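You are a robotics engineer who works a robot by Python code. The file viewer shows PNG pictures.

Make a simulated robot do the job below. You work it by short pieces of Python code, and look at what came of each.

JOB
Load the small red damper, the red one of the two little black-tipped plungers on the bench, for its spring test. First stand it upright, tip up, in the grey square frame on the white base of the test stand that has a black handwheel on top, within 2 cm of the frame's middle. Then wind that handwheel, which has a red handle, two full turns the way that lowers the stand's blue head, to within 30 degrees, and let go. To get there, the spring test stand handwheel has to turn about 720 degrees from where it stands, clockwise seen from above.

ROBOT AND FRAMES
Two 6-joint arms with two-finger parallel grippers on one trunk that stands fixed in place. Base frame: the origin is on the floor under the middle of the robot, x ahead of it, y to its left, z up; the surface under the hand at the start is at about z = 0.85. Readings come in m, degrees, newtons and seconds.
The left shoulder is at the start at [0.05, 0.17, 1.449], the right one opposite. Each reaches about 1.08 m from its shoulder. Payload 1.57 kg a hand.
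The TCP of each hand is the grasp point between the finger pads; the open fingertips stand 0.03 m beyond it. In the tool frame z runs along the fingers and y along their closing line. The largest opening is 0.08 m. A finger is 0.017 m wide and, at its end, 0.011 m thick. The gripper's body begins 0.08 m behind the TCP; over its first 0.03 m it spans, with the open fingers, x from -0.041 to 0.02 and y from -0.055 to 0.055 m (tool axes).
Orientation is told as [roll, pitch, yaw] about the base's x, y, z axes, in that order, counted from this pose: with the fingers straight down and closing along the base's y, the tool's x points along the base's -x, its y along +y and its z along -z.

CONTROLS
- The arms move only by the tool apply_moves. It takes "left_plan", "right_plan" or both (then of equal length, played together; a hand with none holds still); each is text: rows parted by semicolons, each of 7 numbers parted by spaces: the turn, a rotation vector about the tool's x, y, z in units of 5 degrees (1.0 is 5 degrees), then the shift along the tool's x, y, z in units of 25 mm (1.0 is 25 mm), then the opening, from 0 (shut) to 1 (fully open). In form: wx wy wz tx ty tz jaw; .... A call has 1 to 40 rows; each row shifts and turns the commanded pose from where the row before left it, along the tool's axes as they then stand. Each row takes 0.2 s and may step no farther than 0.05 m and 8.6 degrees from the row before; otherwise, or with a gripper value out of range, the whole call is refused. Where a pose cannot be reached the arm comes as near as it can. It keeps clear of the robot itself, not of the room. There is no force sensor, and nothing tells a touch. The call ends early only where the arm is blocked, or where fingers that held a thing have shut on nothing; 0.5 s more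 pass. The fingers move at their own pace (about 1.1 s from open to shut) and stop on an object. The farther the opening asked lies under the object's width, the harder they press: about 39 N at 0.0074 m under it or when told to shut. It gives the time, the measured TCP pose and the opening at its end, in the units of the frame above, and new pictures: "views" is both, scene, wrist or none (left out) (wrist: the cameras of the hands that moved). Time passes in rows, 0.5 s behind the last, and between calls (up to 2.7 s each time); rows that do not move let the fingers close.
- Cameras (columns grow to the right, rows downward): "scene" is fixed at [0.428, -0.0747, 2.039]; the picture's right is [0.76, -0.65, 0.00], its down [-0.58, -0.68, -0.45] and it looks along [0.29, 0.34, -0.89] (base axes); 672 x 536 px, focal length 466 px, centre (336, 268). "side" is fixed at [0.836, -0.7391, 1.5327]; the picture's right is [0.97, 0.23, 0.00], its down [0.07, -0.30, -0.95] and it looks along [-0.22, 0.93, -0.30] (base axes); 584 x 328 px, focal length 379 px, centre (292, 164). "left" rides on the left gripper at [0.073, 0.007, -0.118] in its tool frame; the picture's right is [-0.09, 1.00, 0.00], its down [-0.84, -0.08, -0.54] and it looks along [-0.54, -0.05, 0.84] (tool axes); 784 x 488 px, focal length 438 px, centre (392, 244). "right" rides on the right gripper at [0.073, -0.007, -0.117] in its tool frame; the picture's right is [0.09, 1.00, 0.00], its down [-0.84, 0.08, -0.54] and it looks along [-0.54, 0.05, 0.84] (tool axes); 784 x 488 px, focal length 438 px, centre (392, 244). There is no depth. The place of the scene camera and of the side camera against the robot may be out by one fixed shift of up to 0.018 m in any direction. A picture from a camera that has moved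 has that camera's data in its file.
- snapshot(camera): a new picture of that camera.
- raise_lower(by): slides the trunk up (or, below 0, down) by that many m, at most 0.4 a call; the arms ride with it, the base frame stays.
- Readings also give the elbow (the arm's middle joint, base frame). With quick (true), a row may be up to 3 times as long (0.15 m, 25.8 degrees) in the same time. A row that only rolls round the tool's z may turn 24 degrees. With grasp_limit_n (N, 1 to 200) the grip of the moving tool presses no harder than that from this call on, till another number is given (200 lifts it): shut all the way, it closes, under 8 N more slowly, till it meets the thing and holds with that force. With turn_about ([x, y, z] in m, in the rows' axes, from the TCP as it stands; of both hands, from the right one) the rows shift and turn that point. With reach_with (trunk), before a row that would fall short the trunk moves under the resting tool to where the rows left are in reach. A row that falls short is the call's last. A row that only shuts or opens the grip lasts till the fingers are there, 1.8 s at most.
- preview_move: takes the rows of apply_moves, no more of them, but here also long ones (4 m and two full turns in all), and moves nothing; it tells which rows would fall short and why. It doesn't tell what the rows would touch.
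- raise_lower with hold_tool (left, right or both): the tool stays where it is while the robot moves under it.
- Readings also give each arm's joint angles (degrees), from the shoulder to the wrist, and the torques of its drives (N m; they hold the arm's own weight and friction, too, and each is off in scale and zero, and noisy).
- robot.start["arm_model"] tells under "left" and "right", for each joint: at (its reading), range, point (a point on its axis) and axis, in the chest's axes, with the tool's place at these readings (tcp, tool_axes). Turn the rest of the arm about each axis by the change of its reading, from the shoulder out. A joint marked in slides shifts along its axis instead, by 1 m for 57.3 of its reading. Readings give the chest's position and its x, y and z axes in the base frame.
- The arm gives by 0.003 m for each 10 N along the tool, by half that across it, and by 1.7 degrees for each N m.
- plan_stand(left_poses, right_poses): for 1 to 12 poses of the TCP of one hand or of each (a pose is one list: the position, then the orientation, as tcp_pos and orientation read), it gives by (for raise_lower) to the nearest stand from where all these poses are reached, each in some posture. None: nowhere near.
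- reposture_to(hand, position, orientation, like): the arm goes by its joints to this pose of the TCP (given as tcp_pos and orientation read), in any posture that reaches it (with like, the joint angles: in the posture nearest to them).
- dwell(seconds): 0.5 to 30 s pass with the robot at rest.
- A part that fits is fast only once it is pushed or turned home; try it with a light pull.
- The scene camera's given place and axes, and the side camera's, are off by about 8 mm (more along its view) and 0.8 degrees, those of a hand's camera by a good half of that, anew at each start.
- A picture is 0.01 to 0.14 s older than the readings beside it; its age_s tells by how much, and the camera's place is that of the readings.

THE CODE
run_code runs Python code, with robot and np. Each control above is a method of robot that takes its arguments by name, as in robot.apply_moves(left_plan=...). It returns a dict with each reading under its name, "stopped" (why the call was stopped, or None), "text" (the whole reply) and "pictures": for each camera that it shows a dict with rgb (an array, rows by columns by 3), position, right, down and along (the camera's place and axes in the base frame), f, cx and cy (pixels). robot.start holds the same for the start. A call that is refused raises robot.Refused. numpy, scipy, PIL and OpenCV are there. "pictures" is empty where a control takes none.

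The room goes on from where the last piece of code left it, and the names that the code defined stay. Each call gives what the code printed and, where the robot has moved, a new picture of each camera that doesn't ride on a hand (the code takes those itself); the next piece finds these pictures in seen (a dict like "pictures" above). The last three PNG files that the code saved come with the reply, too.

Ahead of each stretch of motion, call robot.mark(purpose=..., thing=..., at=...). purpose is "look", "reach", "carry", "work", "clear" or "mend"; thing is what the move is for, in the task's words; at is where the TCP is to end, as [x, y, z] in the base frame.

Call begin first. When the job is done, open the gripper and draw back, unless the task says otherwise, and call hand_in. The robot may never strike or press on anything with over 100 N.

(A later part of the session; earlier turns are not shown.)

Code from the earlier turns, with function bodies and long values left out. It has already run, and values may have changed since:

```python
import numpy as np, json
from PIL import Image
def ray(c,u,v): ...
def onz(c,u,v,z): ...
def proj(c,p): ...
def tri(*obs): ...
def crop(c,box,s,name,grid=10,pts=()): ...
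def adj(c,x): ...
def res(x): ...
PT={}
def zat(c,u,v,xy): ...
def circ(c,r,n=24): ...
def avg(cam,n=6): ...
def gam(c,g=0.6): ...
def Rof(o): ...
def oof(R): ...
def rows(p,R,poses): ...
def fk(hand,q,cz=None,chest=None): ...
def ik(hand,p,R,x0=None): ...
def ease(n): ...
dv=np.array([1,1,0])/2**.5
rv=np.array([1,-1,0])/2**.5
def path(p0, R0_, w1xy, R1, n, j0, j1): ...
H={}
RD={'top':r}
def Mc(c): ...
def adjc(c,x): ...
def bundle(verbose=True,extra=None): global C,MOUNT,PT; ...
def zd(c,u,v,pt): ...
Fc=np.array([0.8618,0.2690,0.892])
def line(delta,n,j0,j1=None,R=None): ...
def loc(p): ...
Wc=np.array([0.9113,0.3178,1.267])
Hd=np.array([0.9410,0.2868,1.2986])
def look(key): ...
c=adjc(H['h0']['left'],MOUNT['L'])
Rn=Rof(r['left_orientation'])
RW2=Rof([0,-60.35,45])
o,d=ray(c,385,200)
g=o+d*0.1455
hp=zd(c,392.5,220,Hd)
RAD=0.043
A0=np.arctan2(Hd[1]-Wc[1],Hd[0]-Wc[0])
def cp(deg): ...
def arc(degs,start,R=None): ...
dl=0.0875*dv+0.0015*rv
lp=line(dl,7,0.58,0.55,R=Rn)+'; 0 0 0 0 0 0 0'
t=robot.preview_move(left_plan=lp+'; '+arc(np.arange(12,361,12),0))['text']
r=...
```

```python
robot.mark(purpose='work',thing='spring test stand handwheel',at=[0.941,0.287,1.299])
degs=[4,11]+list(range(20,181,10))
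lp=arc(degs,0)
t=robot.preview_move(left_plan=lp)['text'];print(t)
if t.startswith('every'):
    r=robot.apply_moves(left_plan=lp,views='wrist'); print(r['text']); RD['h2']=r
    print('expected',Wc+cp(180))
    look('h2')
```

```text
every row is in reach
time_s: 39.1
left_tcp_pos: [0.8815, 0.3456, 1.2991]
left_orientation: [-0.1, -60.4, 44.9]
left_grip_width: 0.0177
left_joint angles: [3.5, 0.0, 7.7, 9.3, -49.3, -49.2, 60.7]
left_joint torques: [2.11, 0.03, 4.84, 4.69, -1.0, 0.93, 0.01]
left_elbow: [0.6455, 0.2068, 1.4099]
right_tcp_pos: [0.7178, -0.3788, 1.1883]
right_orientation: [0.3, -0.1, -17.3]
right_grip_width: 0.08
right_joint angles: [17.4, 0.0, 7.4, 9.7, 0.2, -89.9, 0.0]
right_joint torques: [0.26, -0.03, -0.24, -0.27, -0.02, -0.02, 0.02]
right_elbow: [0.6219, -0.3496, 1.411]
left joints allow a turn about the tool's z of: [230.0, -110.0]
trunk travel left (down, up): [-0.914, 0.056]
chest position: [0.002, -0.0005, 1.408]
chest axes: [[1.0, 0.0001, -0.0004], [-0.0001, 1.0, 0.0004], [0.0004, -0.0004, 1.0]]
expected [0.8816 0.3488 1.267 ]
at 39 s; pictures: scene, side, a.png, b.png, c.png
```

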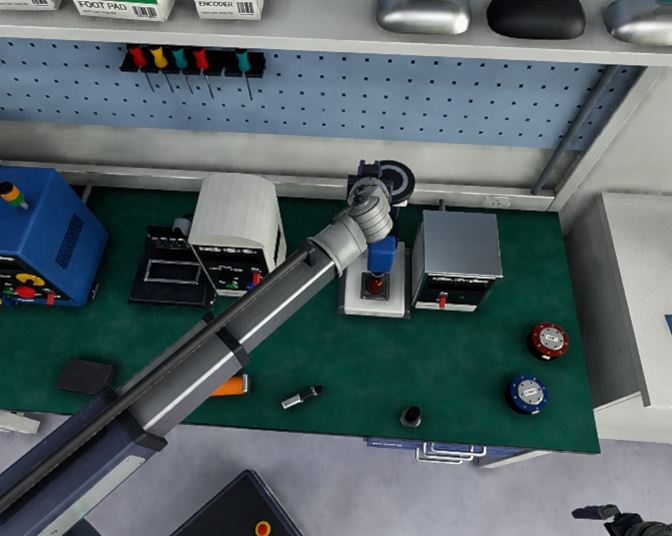

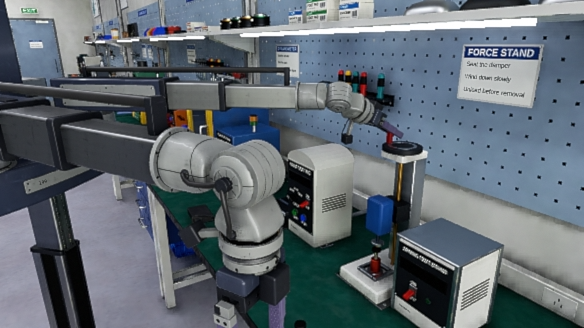

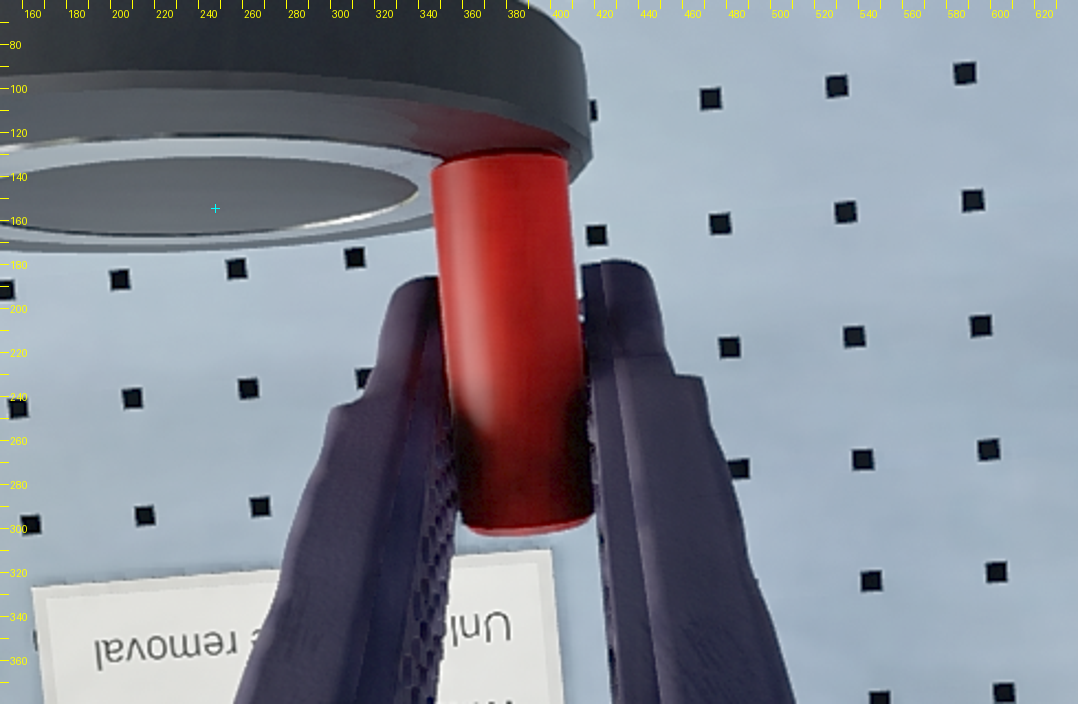

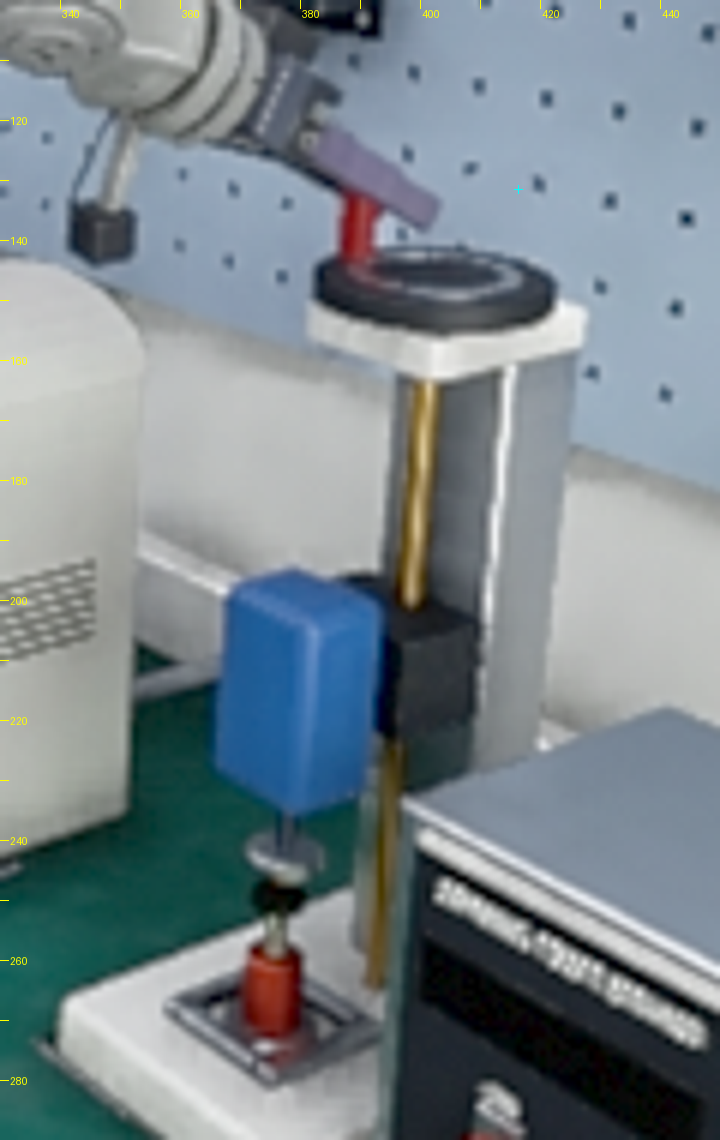

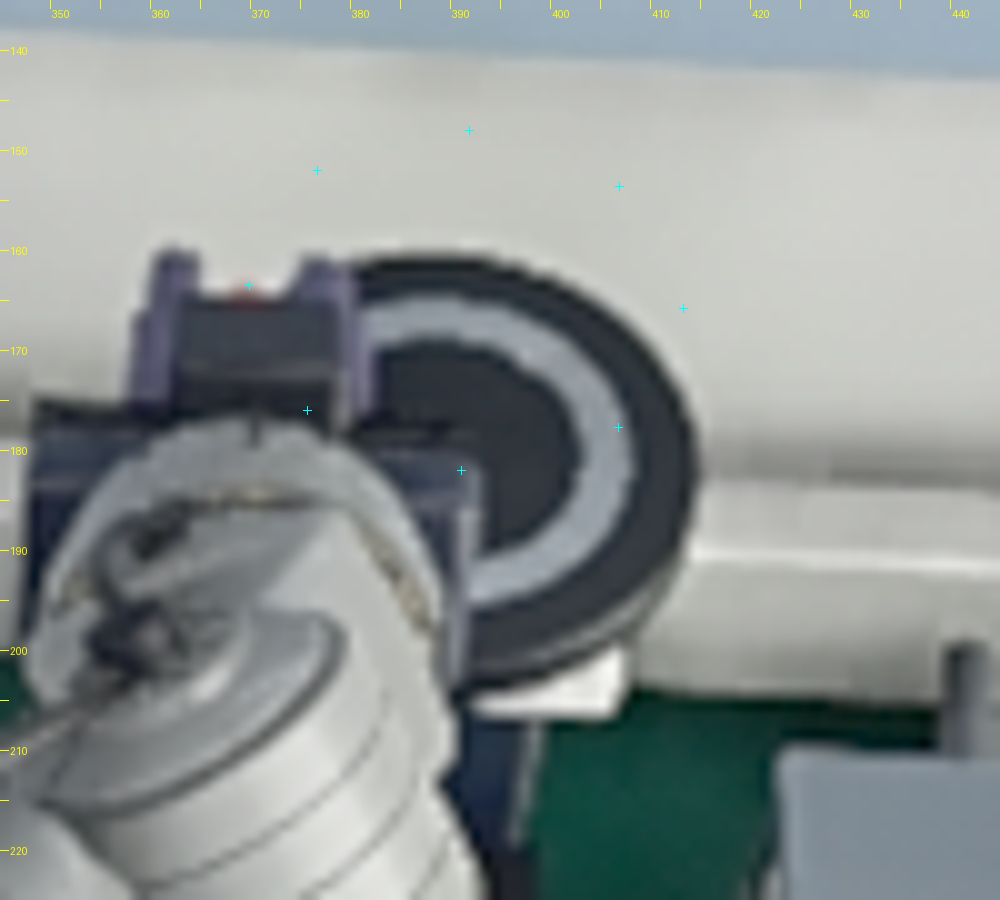

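```python
degs=[186]+list(np.linspace(195,540,35))
lp=arc(degs,180)
t=robot.preview_move(left_plan=lp)['text'];print(t)
if t.startswith('every'):
    r=robot.apply_moves(left_plan=lp,views='wrist'); print(r['text']); RD['h3']=r
    print('expected',Wc+cp(540))
    look('h3')
```

```text
every row is in reach
time_s: 46.7
left_tcp_pos: [0.8807, 0.3472, 1.3]
left_orientation: [-0.1, -60.4, 44.9]
left_grip_width: 0.0178
left_joint angles: [3.6, 0.0, 7.8, 9.3, -49.2, -49.2, 60.6]
left_joint torques: [1.61, 0.05, 5.44, 5.55, -0.96, 1.06, 0.03]
left_elbow: [0.6453, 0.2067, 1.4107]
right_tcp_pos: [0.7175, -0.3814, 1.1882]
right_orientation: [0.3, -0.1, -17.3]
right_grip_width: 0.08
right_joint angles: [17.5, 0.0, 7.4, 9.7, 0.2, -89.9, 0.0]
right_joint torques: [0.28, -0.04, 0.15, 0.19, -0.01, -0.03, 0.03]
right_elbow: [0.6222, -0.3494, 1.4095]
left joints allow a turn about the tool's z of: [230.0, -110.0]
trunk travel left (down, up): [-0.914, 0.056]
chest position: [0.002, -0.0006, 1.408]
chest axes: [[1.0, 0.0002, -0.0003], [-0.0002, 1.0, 0.0005], [0.0003, -0.0005, 1.0]]
expected [0.8816 0.3488 1.267 ]
at 47 s; pictures: scene, side, a.png, b.png, c.png
```

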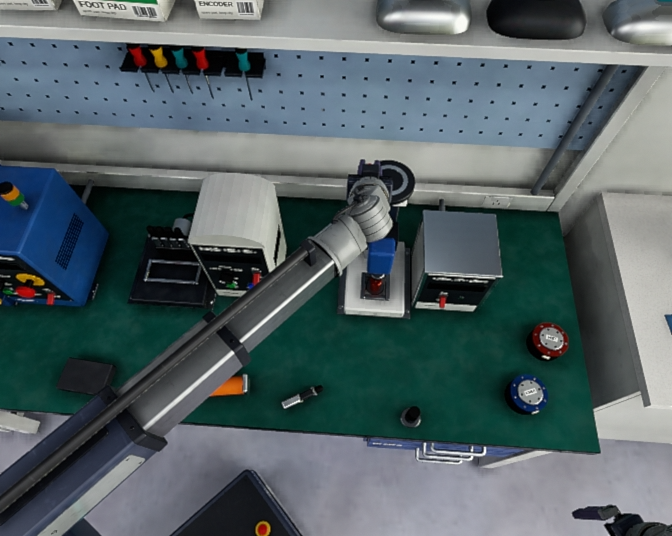

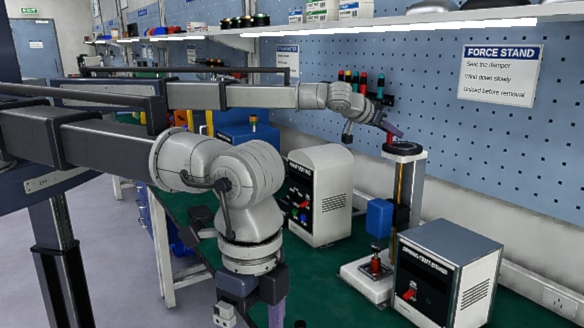

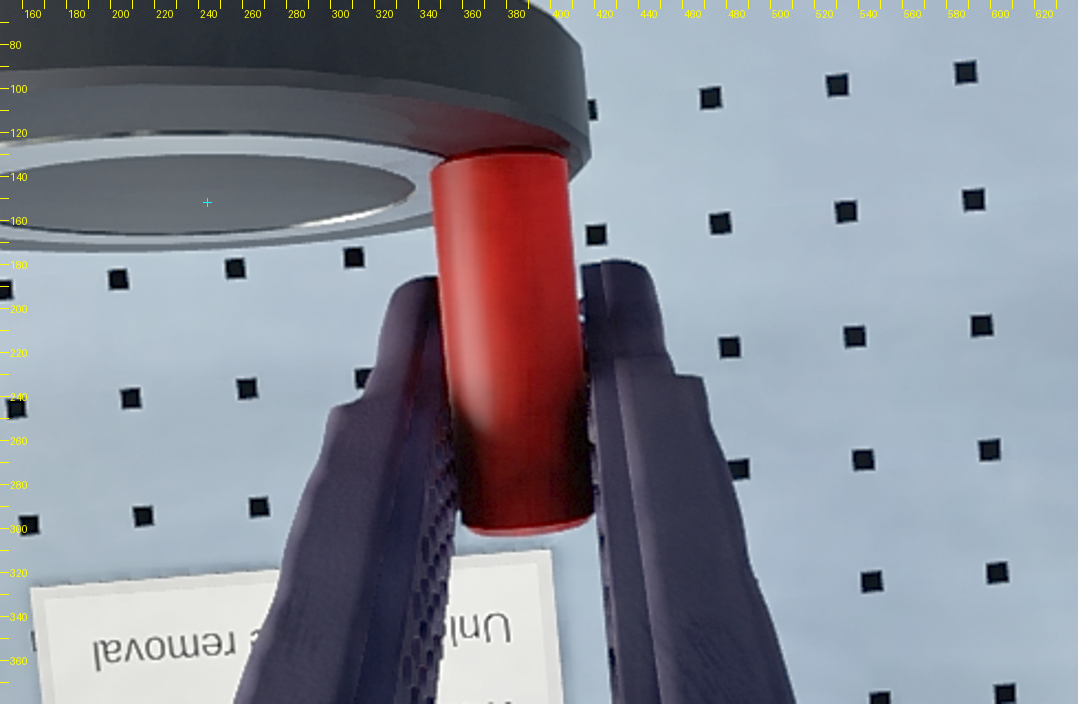

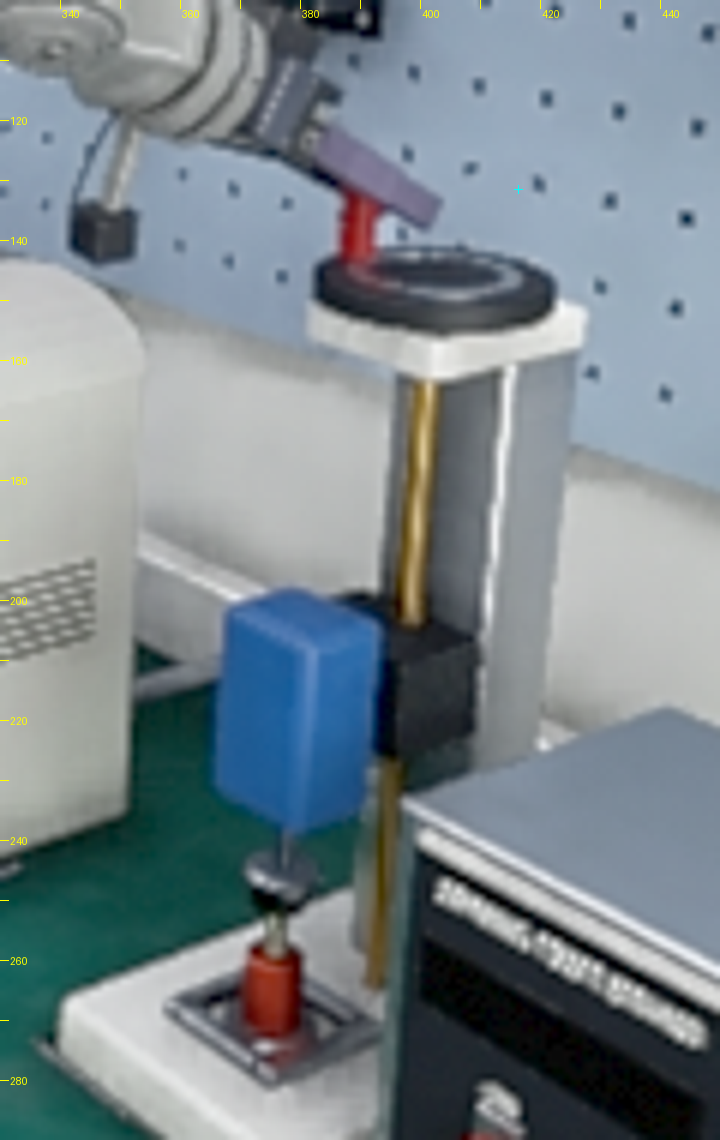

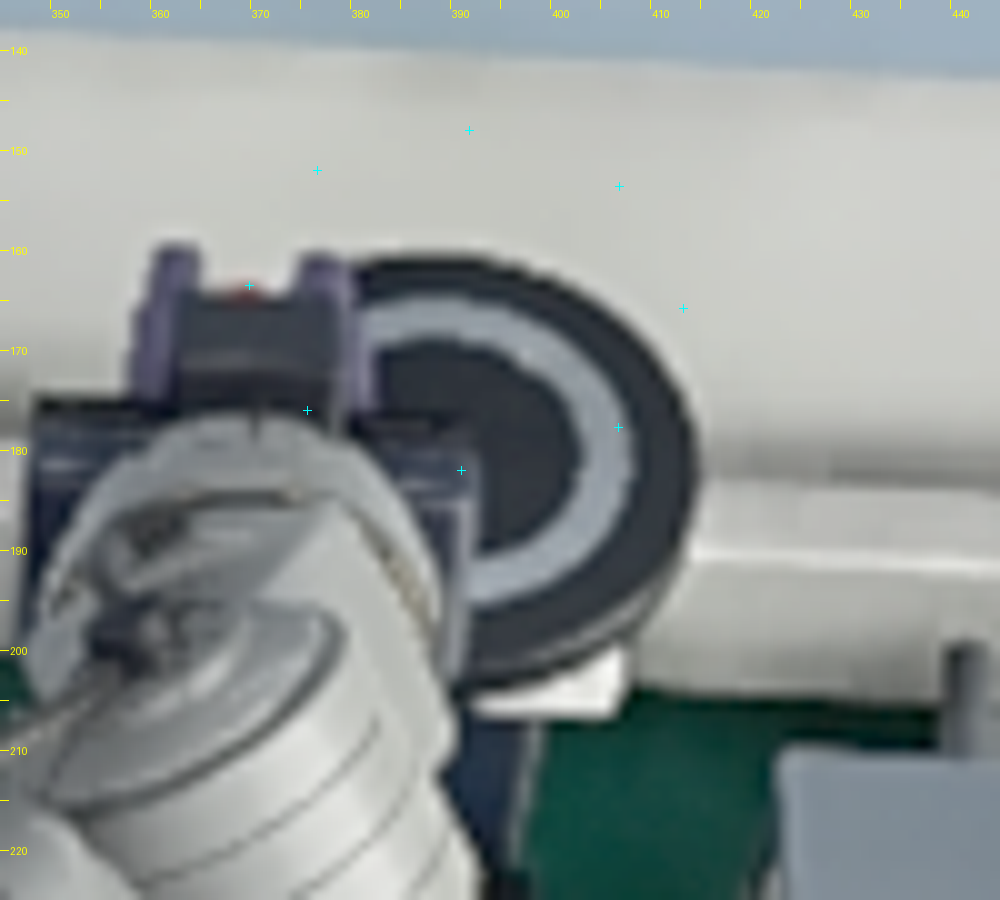

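```python
degs=[546]+list(np.linspace(555,717,17))+[724,727]
lp=arc(degs,540)
t=robot.preview_move(left_plan=lp)['text'];print(t)
if t.startswith('every'):
    r=robot.apply_moves(left_plan=lp,views='wrist'); print(r['text']); RD['h4']=r
    print('expected',Wc+cp(727))
    look('h4')
```

```text
every row is in reach
time_s: 51.1
left_tcp_pos: [0.9408, 0.287, 1.2981]
left_orientation: [0.0, -60.4, 45.0]
left_grip_width: 0.0179
left_joint angles: [-1.5, 0.0, 9.4, 10.9, -52.0, -53.1, 64.9]
left_joint torques: [-3.47, 0.05, -3.46, -3.48, -0.36, 0.18, 0.08]
left_elbow: [0.703, 0.1531, 1.4101]
right_tcp_pos: [0.7178, -0.3783, 1.1883]
right_orientation: [0.3, -0.1, -17.3]
right_grip_width: 0.08
right_joint angles: [17.5, 0.0, 7.4, 9.7, 0.2, -89.9, 0.0]
right_joint torques: [0.12, -0.03, -0.11, -0.06, 0.0, -0.01, 0.02]
right_elbow: [0.6222, -0.3494, 1.4095]
left joints allow a turn about the tool's z of: [230.0, -100.0]
trunk travel left (down, up): [-0.914, 0.056]
chest position: [0.0024, -0.0006, 1.4081]
chest axes: [[1.0, 0.0, -0.0014], [0.0, 1.0, -0.0002], [0.0014, 0.0002, 1.0]]
expected [0.937  0.2834 1.267 ]
at 51 s; pictures: scene, side, a.png, b.png, c.png
```

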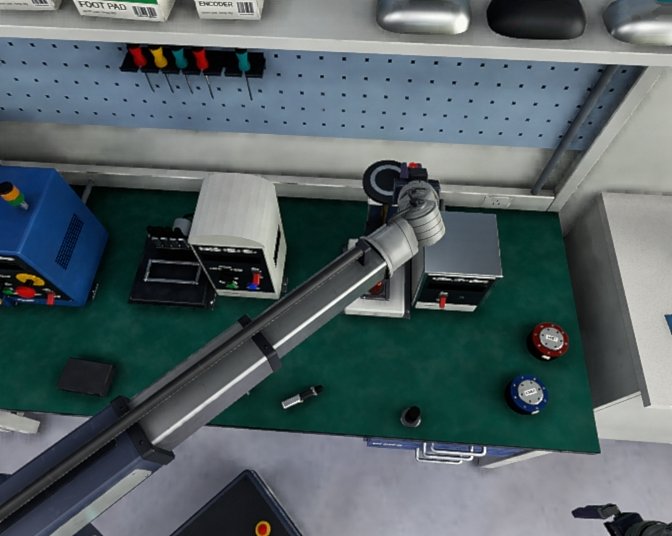

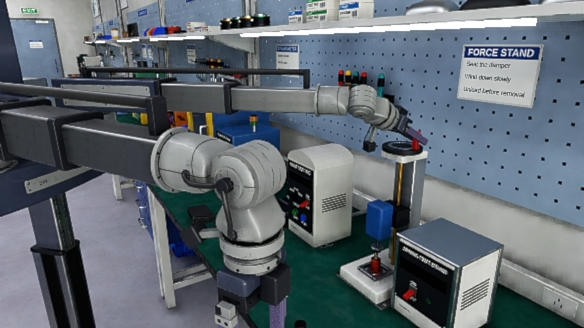

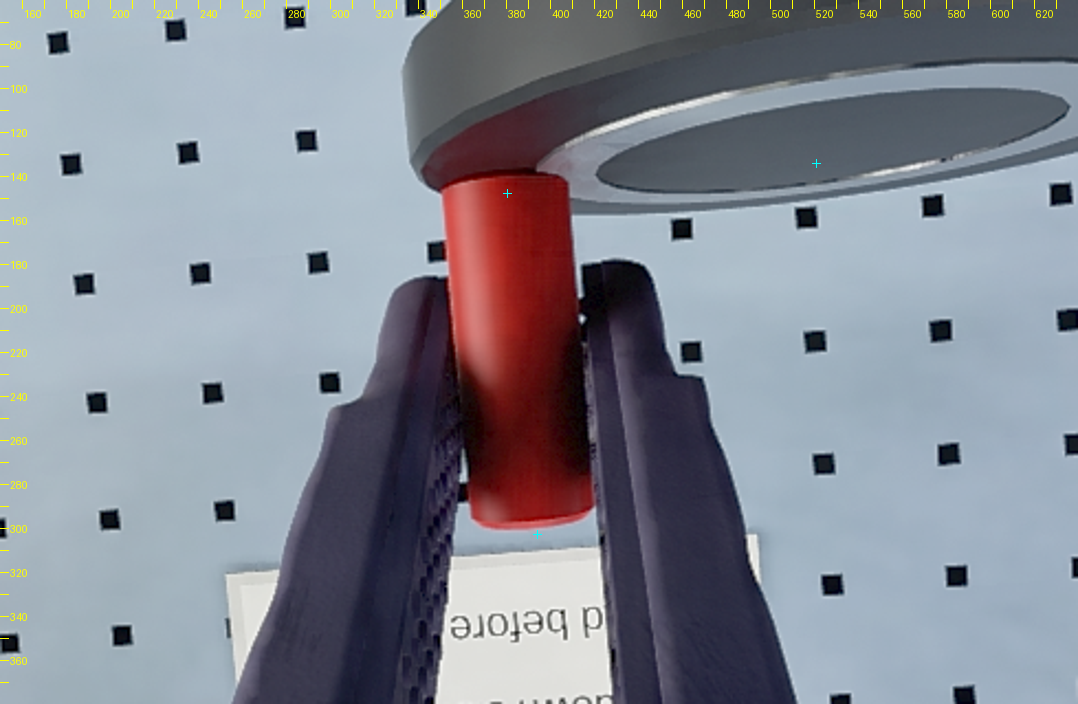

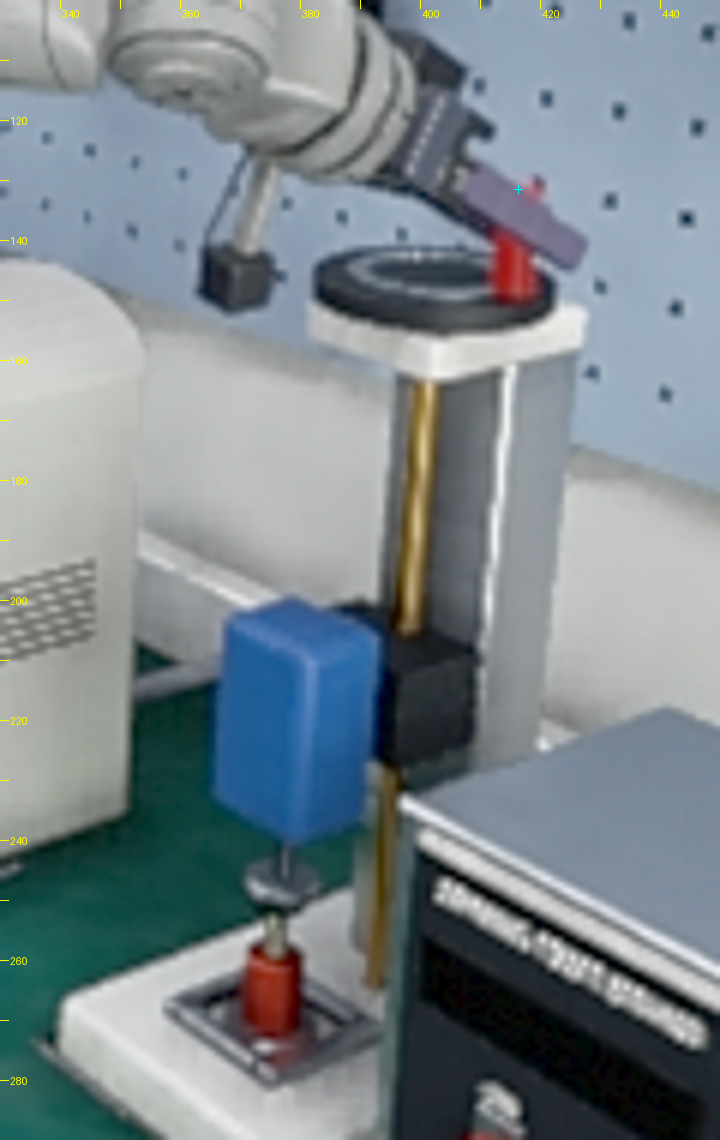

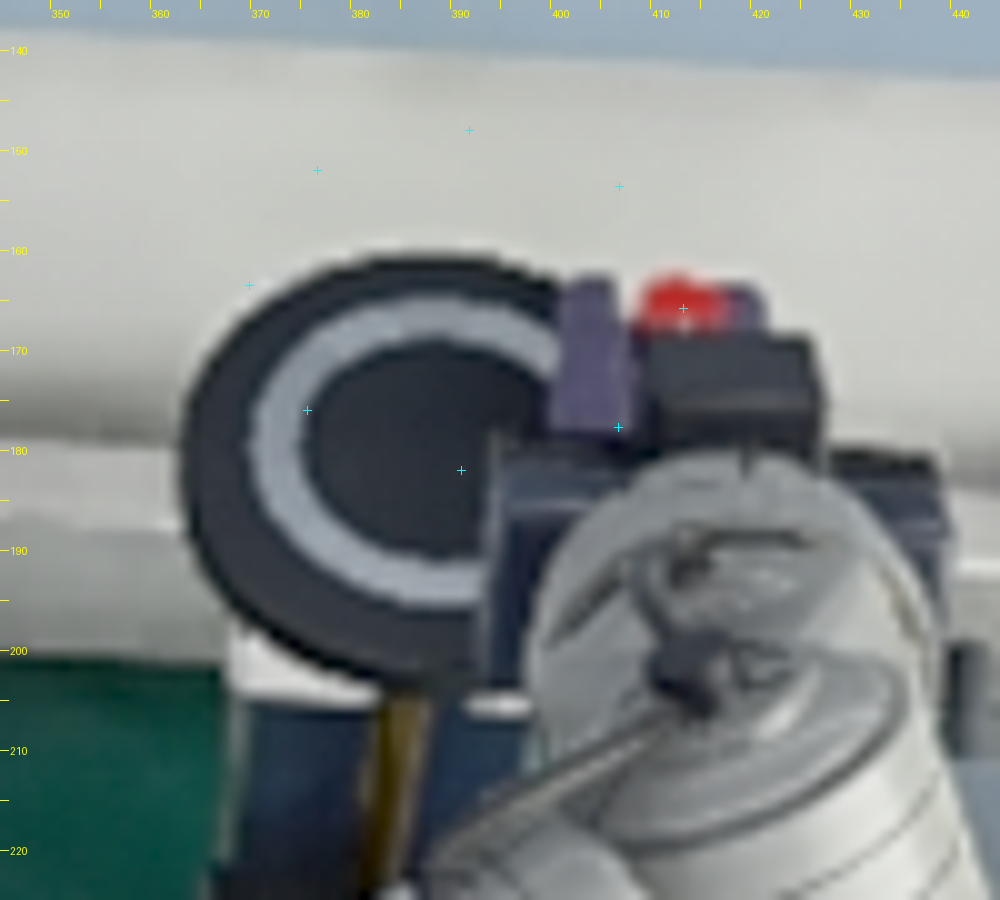

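```python
dl=-0.19*dv
lp='0 0 0 0 0 0 0.6; '+line(dl,9,0.6,1.0,R=Rn)
t=robot.preview_move(left_plan=lp)['text'];print(t)
if t.startswith('every'):
    robot.mark(purpose='clear',thing='red handle of the handwheel',at=[0.804,0.150,1.299])
    r=robot.apply_moves(left_plan=lp,views='wrist'); print(r['text']); RD['end']=r
    H['end']={k:avg(k,4) for k in ['left','side','scene']}
    cs=adjc(H['end']['scene'],MOUNT['scene']);cd=adjc(H['end']['side'],MOUNT['side'])
    crop(gam(cs),(325,145,455,325),6,'a.png',grid=10,pts=[PT['handletop'],[Fc[0],Fc[1],0.896]])
    crop(gam(cd),(330,115,450,315),6,'b.png',grid=10,pts=[PT['handletop']])
    def redc(c,box):
        a=c['rgb'][box[1]:box[3],box[0]:box[2]].astype(float); m=np.clip(a[...,0]-a[...,1:].max(-1)-40,0,None)
        v,u=np.mgrid[box[1]:box[3],box[0]:box[2]]+.5; return (m*u).sum()/m.sum(),(m*v).sum()/m.sum()
    for k in ['up','end']:
        p=onz(cs,*redc(H[k]['scene'],(360,140,430,205)),1.292); print(k,p,np.degrees(np.arctan2(*(p-Wc)[1::-1])))
    df=np.abs(H['end']['scene']['rgb'].astype(int)-H['top']['scene']['rgb']).clip(0,85)*3
    Image.fromarray(df.astype(np.uint8)).resize((1008,804)).save('c.png')
```

```text
every row is in reach
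time_s: 54.2
left_tcp_pos: [0.8034, 0.1489, 1.2987]
left_orientation: [0.4, -60.5, 44.4]
left_grip_width: 0.0799
left_joint angles: [-14.2, 0.0, 6.1, 7.5, -56.6, -63.5, 73.4]
left_joint torques: [-0.12, 0.05, 0.57, 0.31, -0.75, 0.13, 0.04]
left_elbow: [0.5693, 0.0376, 1.4088]
right_tcp_pos: [0.7172, -0.3807, 1.1878]
right_orientation: [0.3, -0.1, -17.3]
right_grip_width: 0.08
right_joint angles: [17.5, 0.0, 7.4, 9.7, 0.2, -89.9, 0.0]
right_joint torques: [0.1, -0.04, -0.23, -0.04, 0.0, -0.02, 0.01]
right_elbow: [0.6222, -0.3494, 1.4095]
left joints allow a turn about the tool's z of: [240.0, -90.0]
trunk travel left (down, up): [-0.914, 0.056]
chest position: [0.0012, -0.0006, 1.4073]
chest axes: [[1.0, 0.0, -0.0006], [0.0, 1.0, 0.0005], [0.0006, -0.0005, 1.0]]
up [0.9427 0.2872 1.292 ] -44.2379519877534
end [0.9439 0.2882 1.292 ] -42.226859404586435
at 54 s; pictures: scene, side, a.png, b.png, c.png
```

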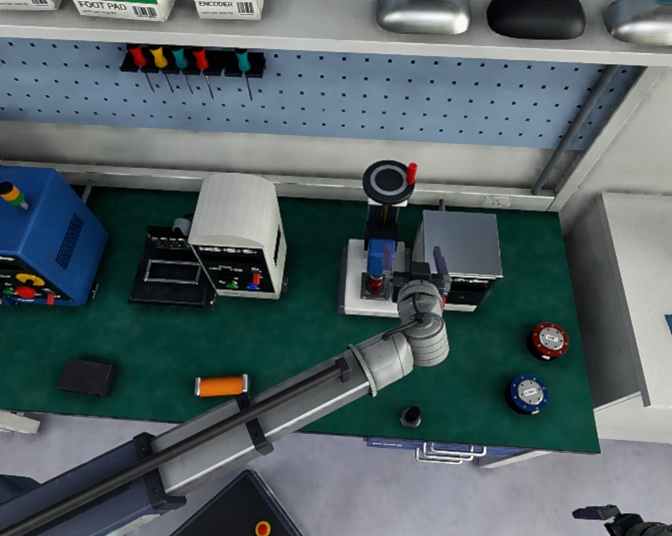

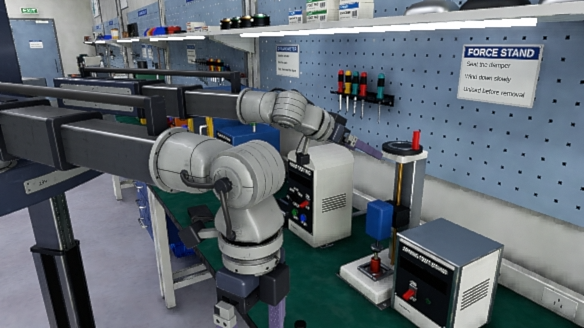

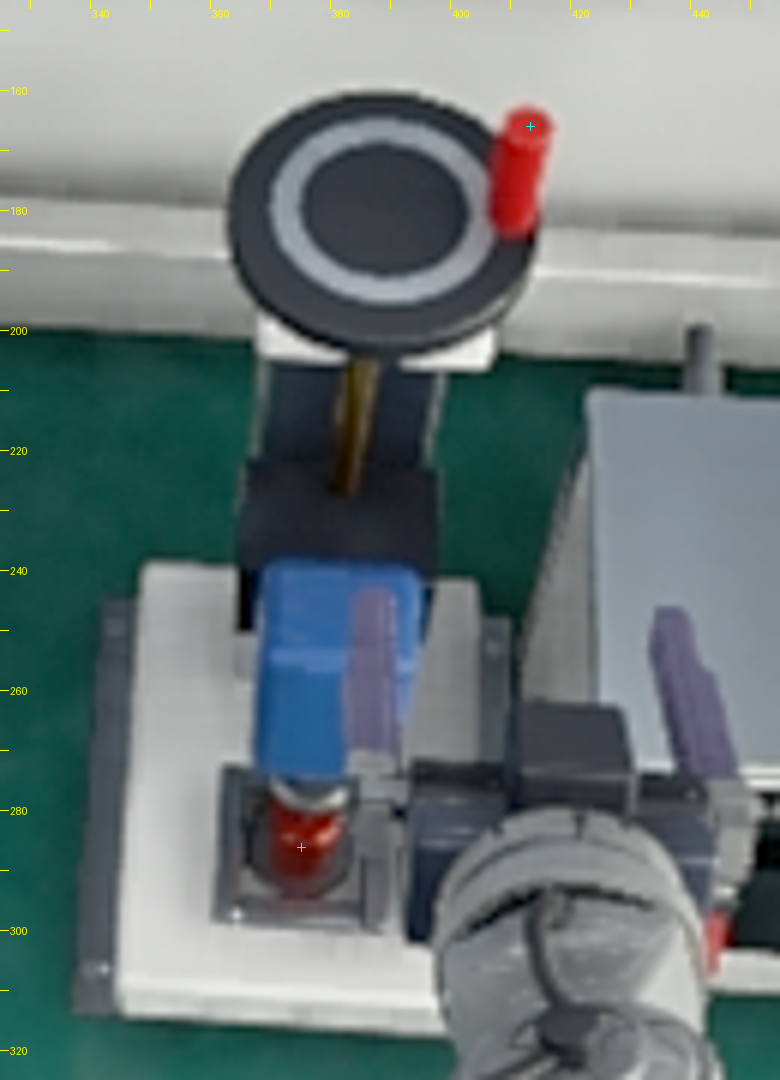

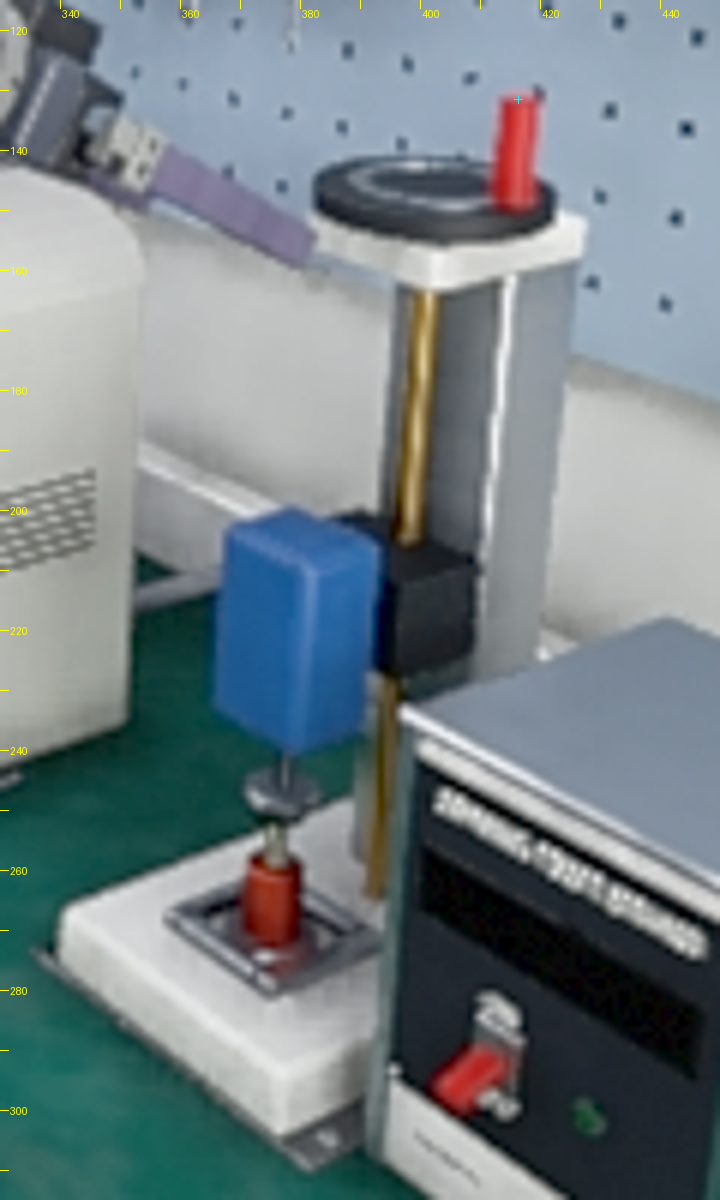

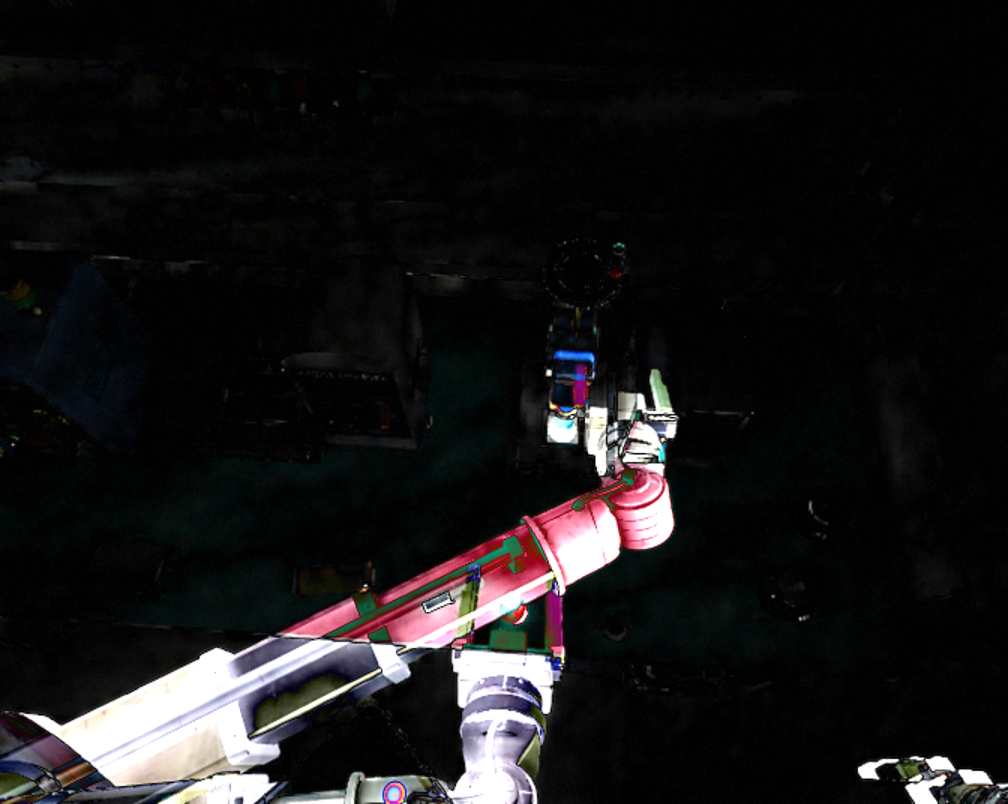

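Request:
hand_in()

```text
Handed in.
```

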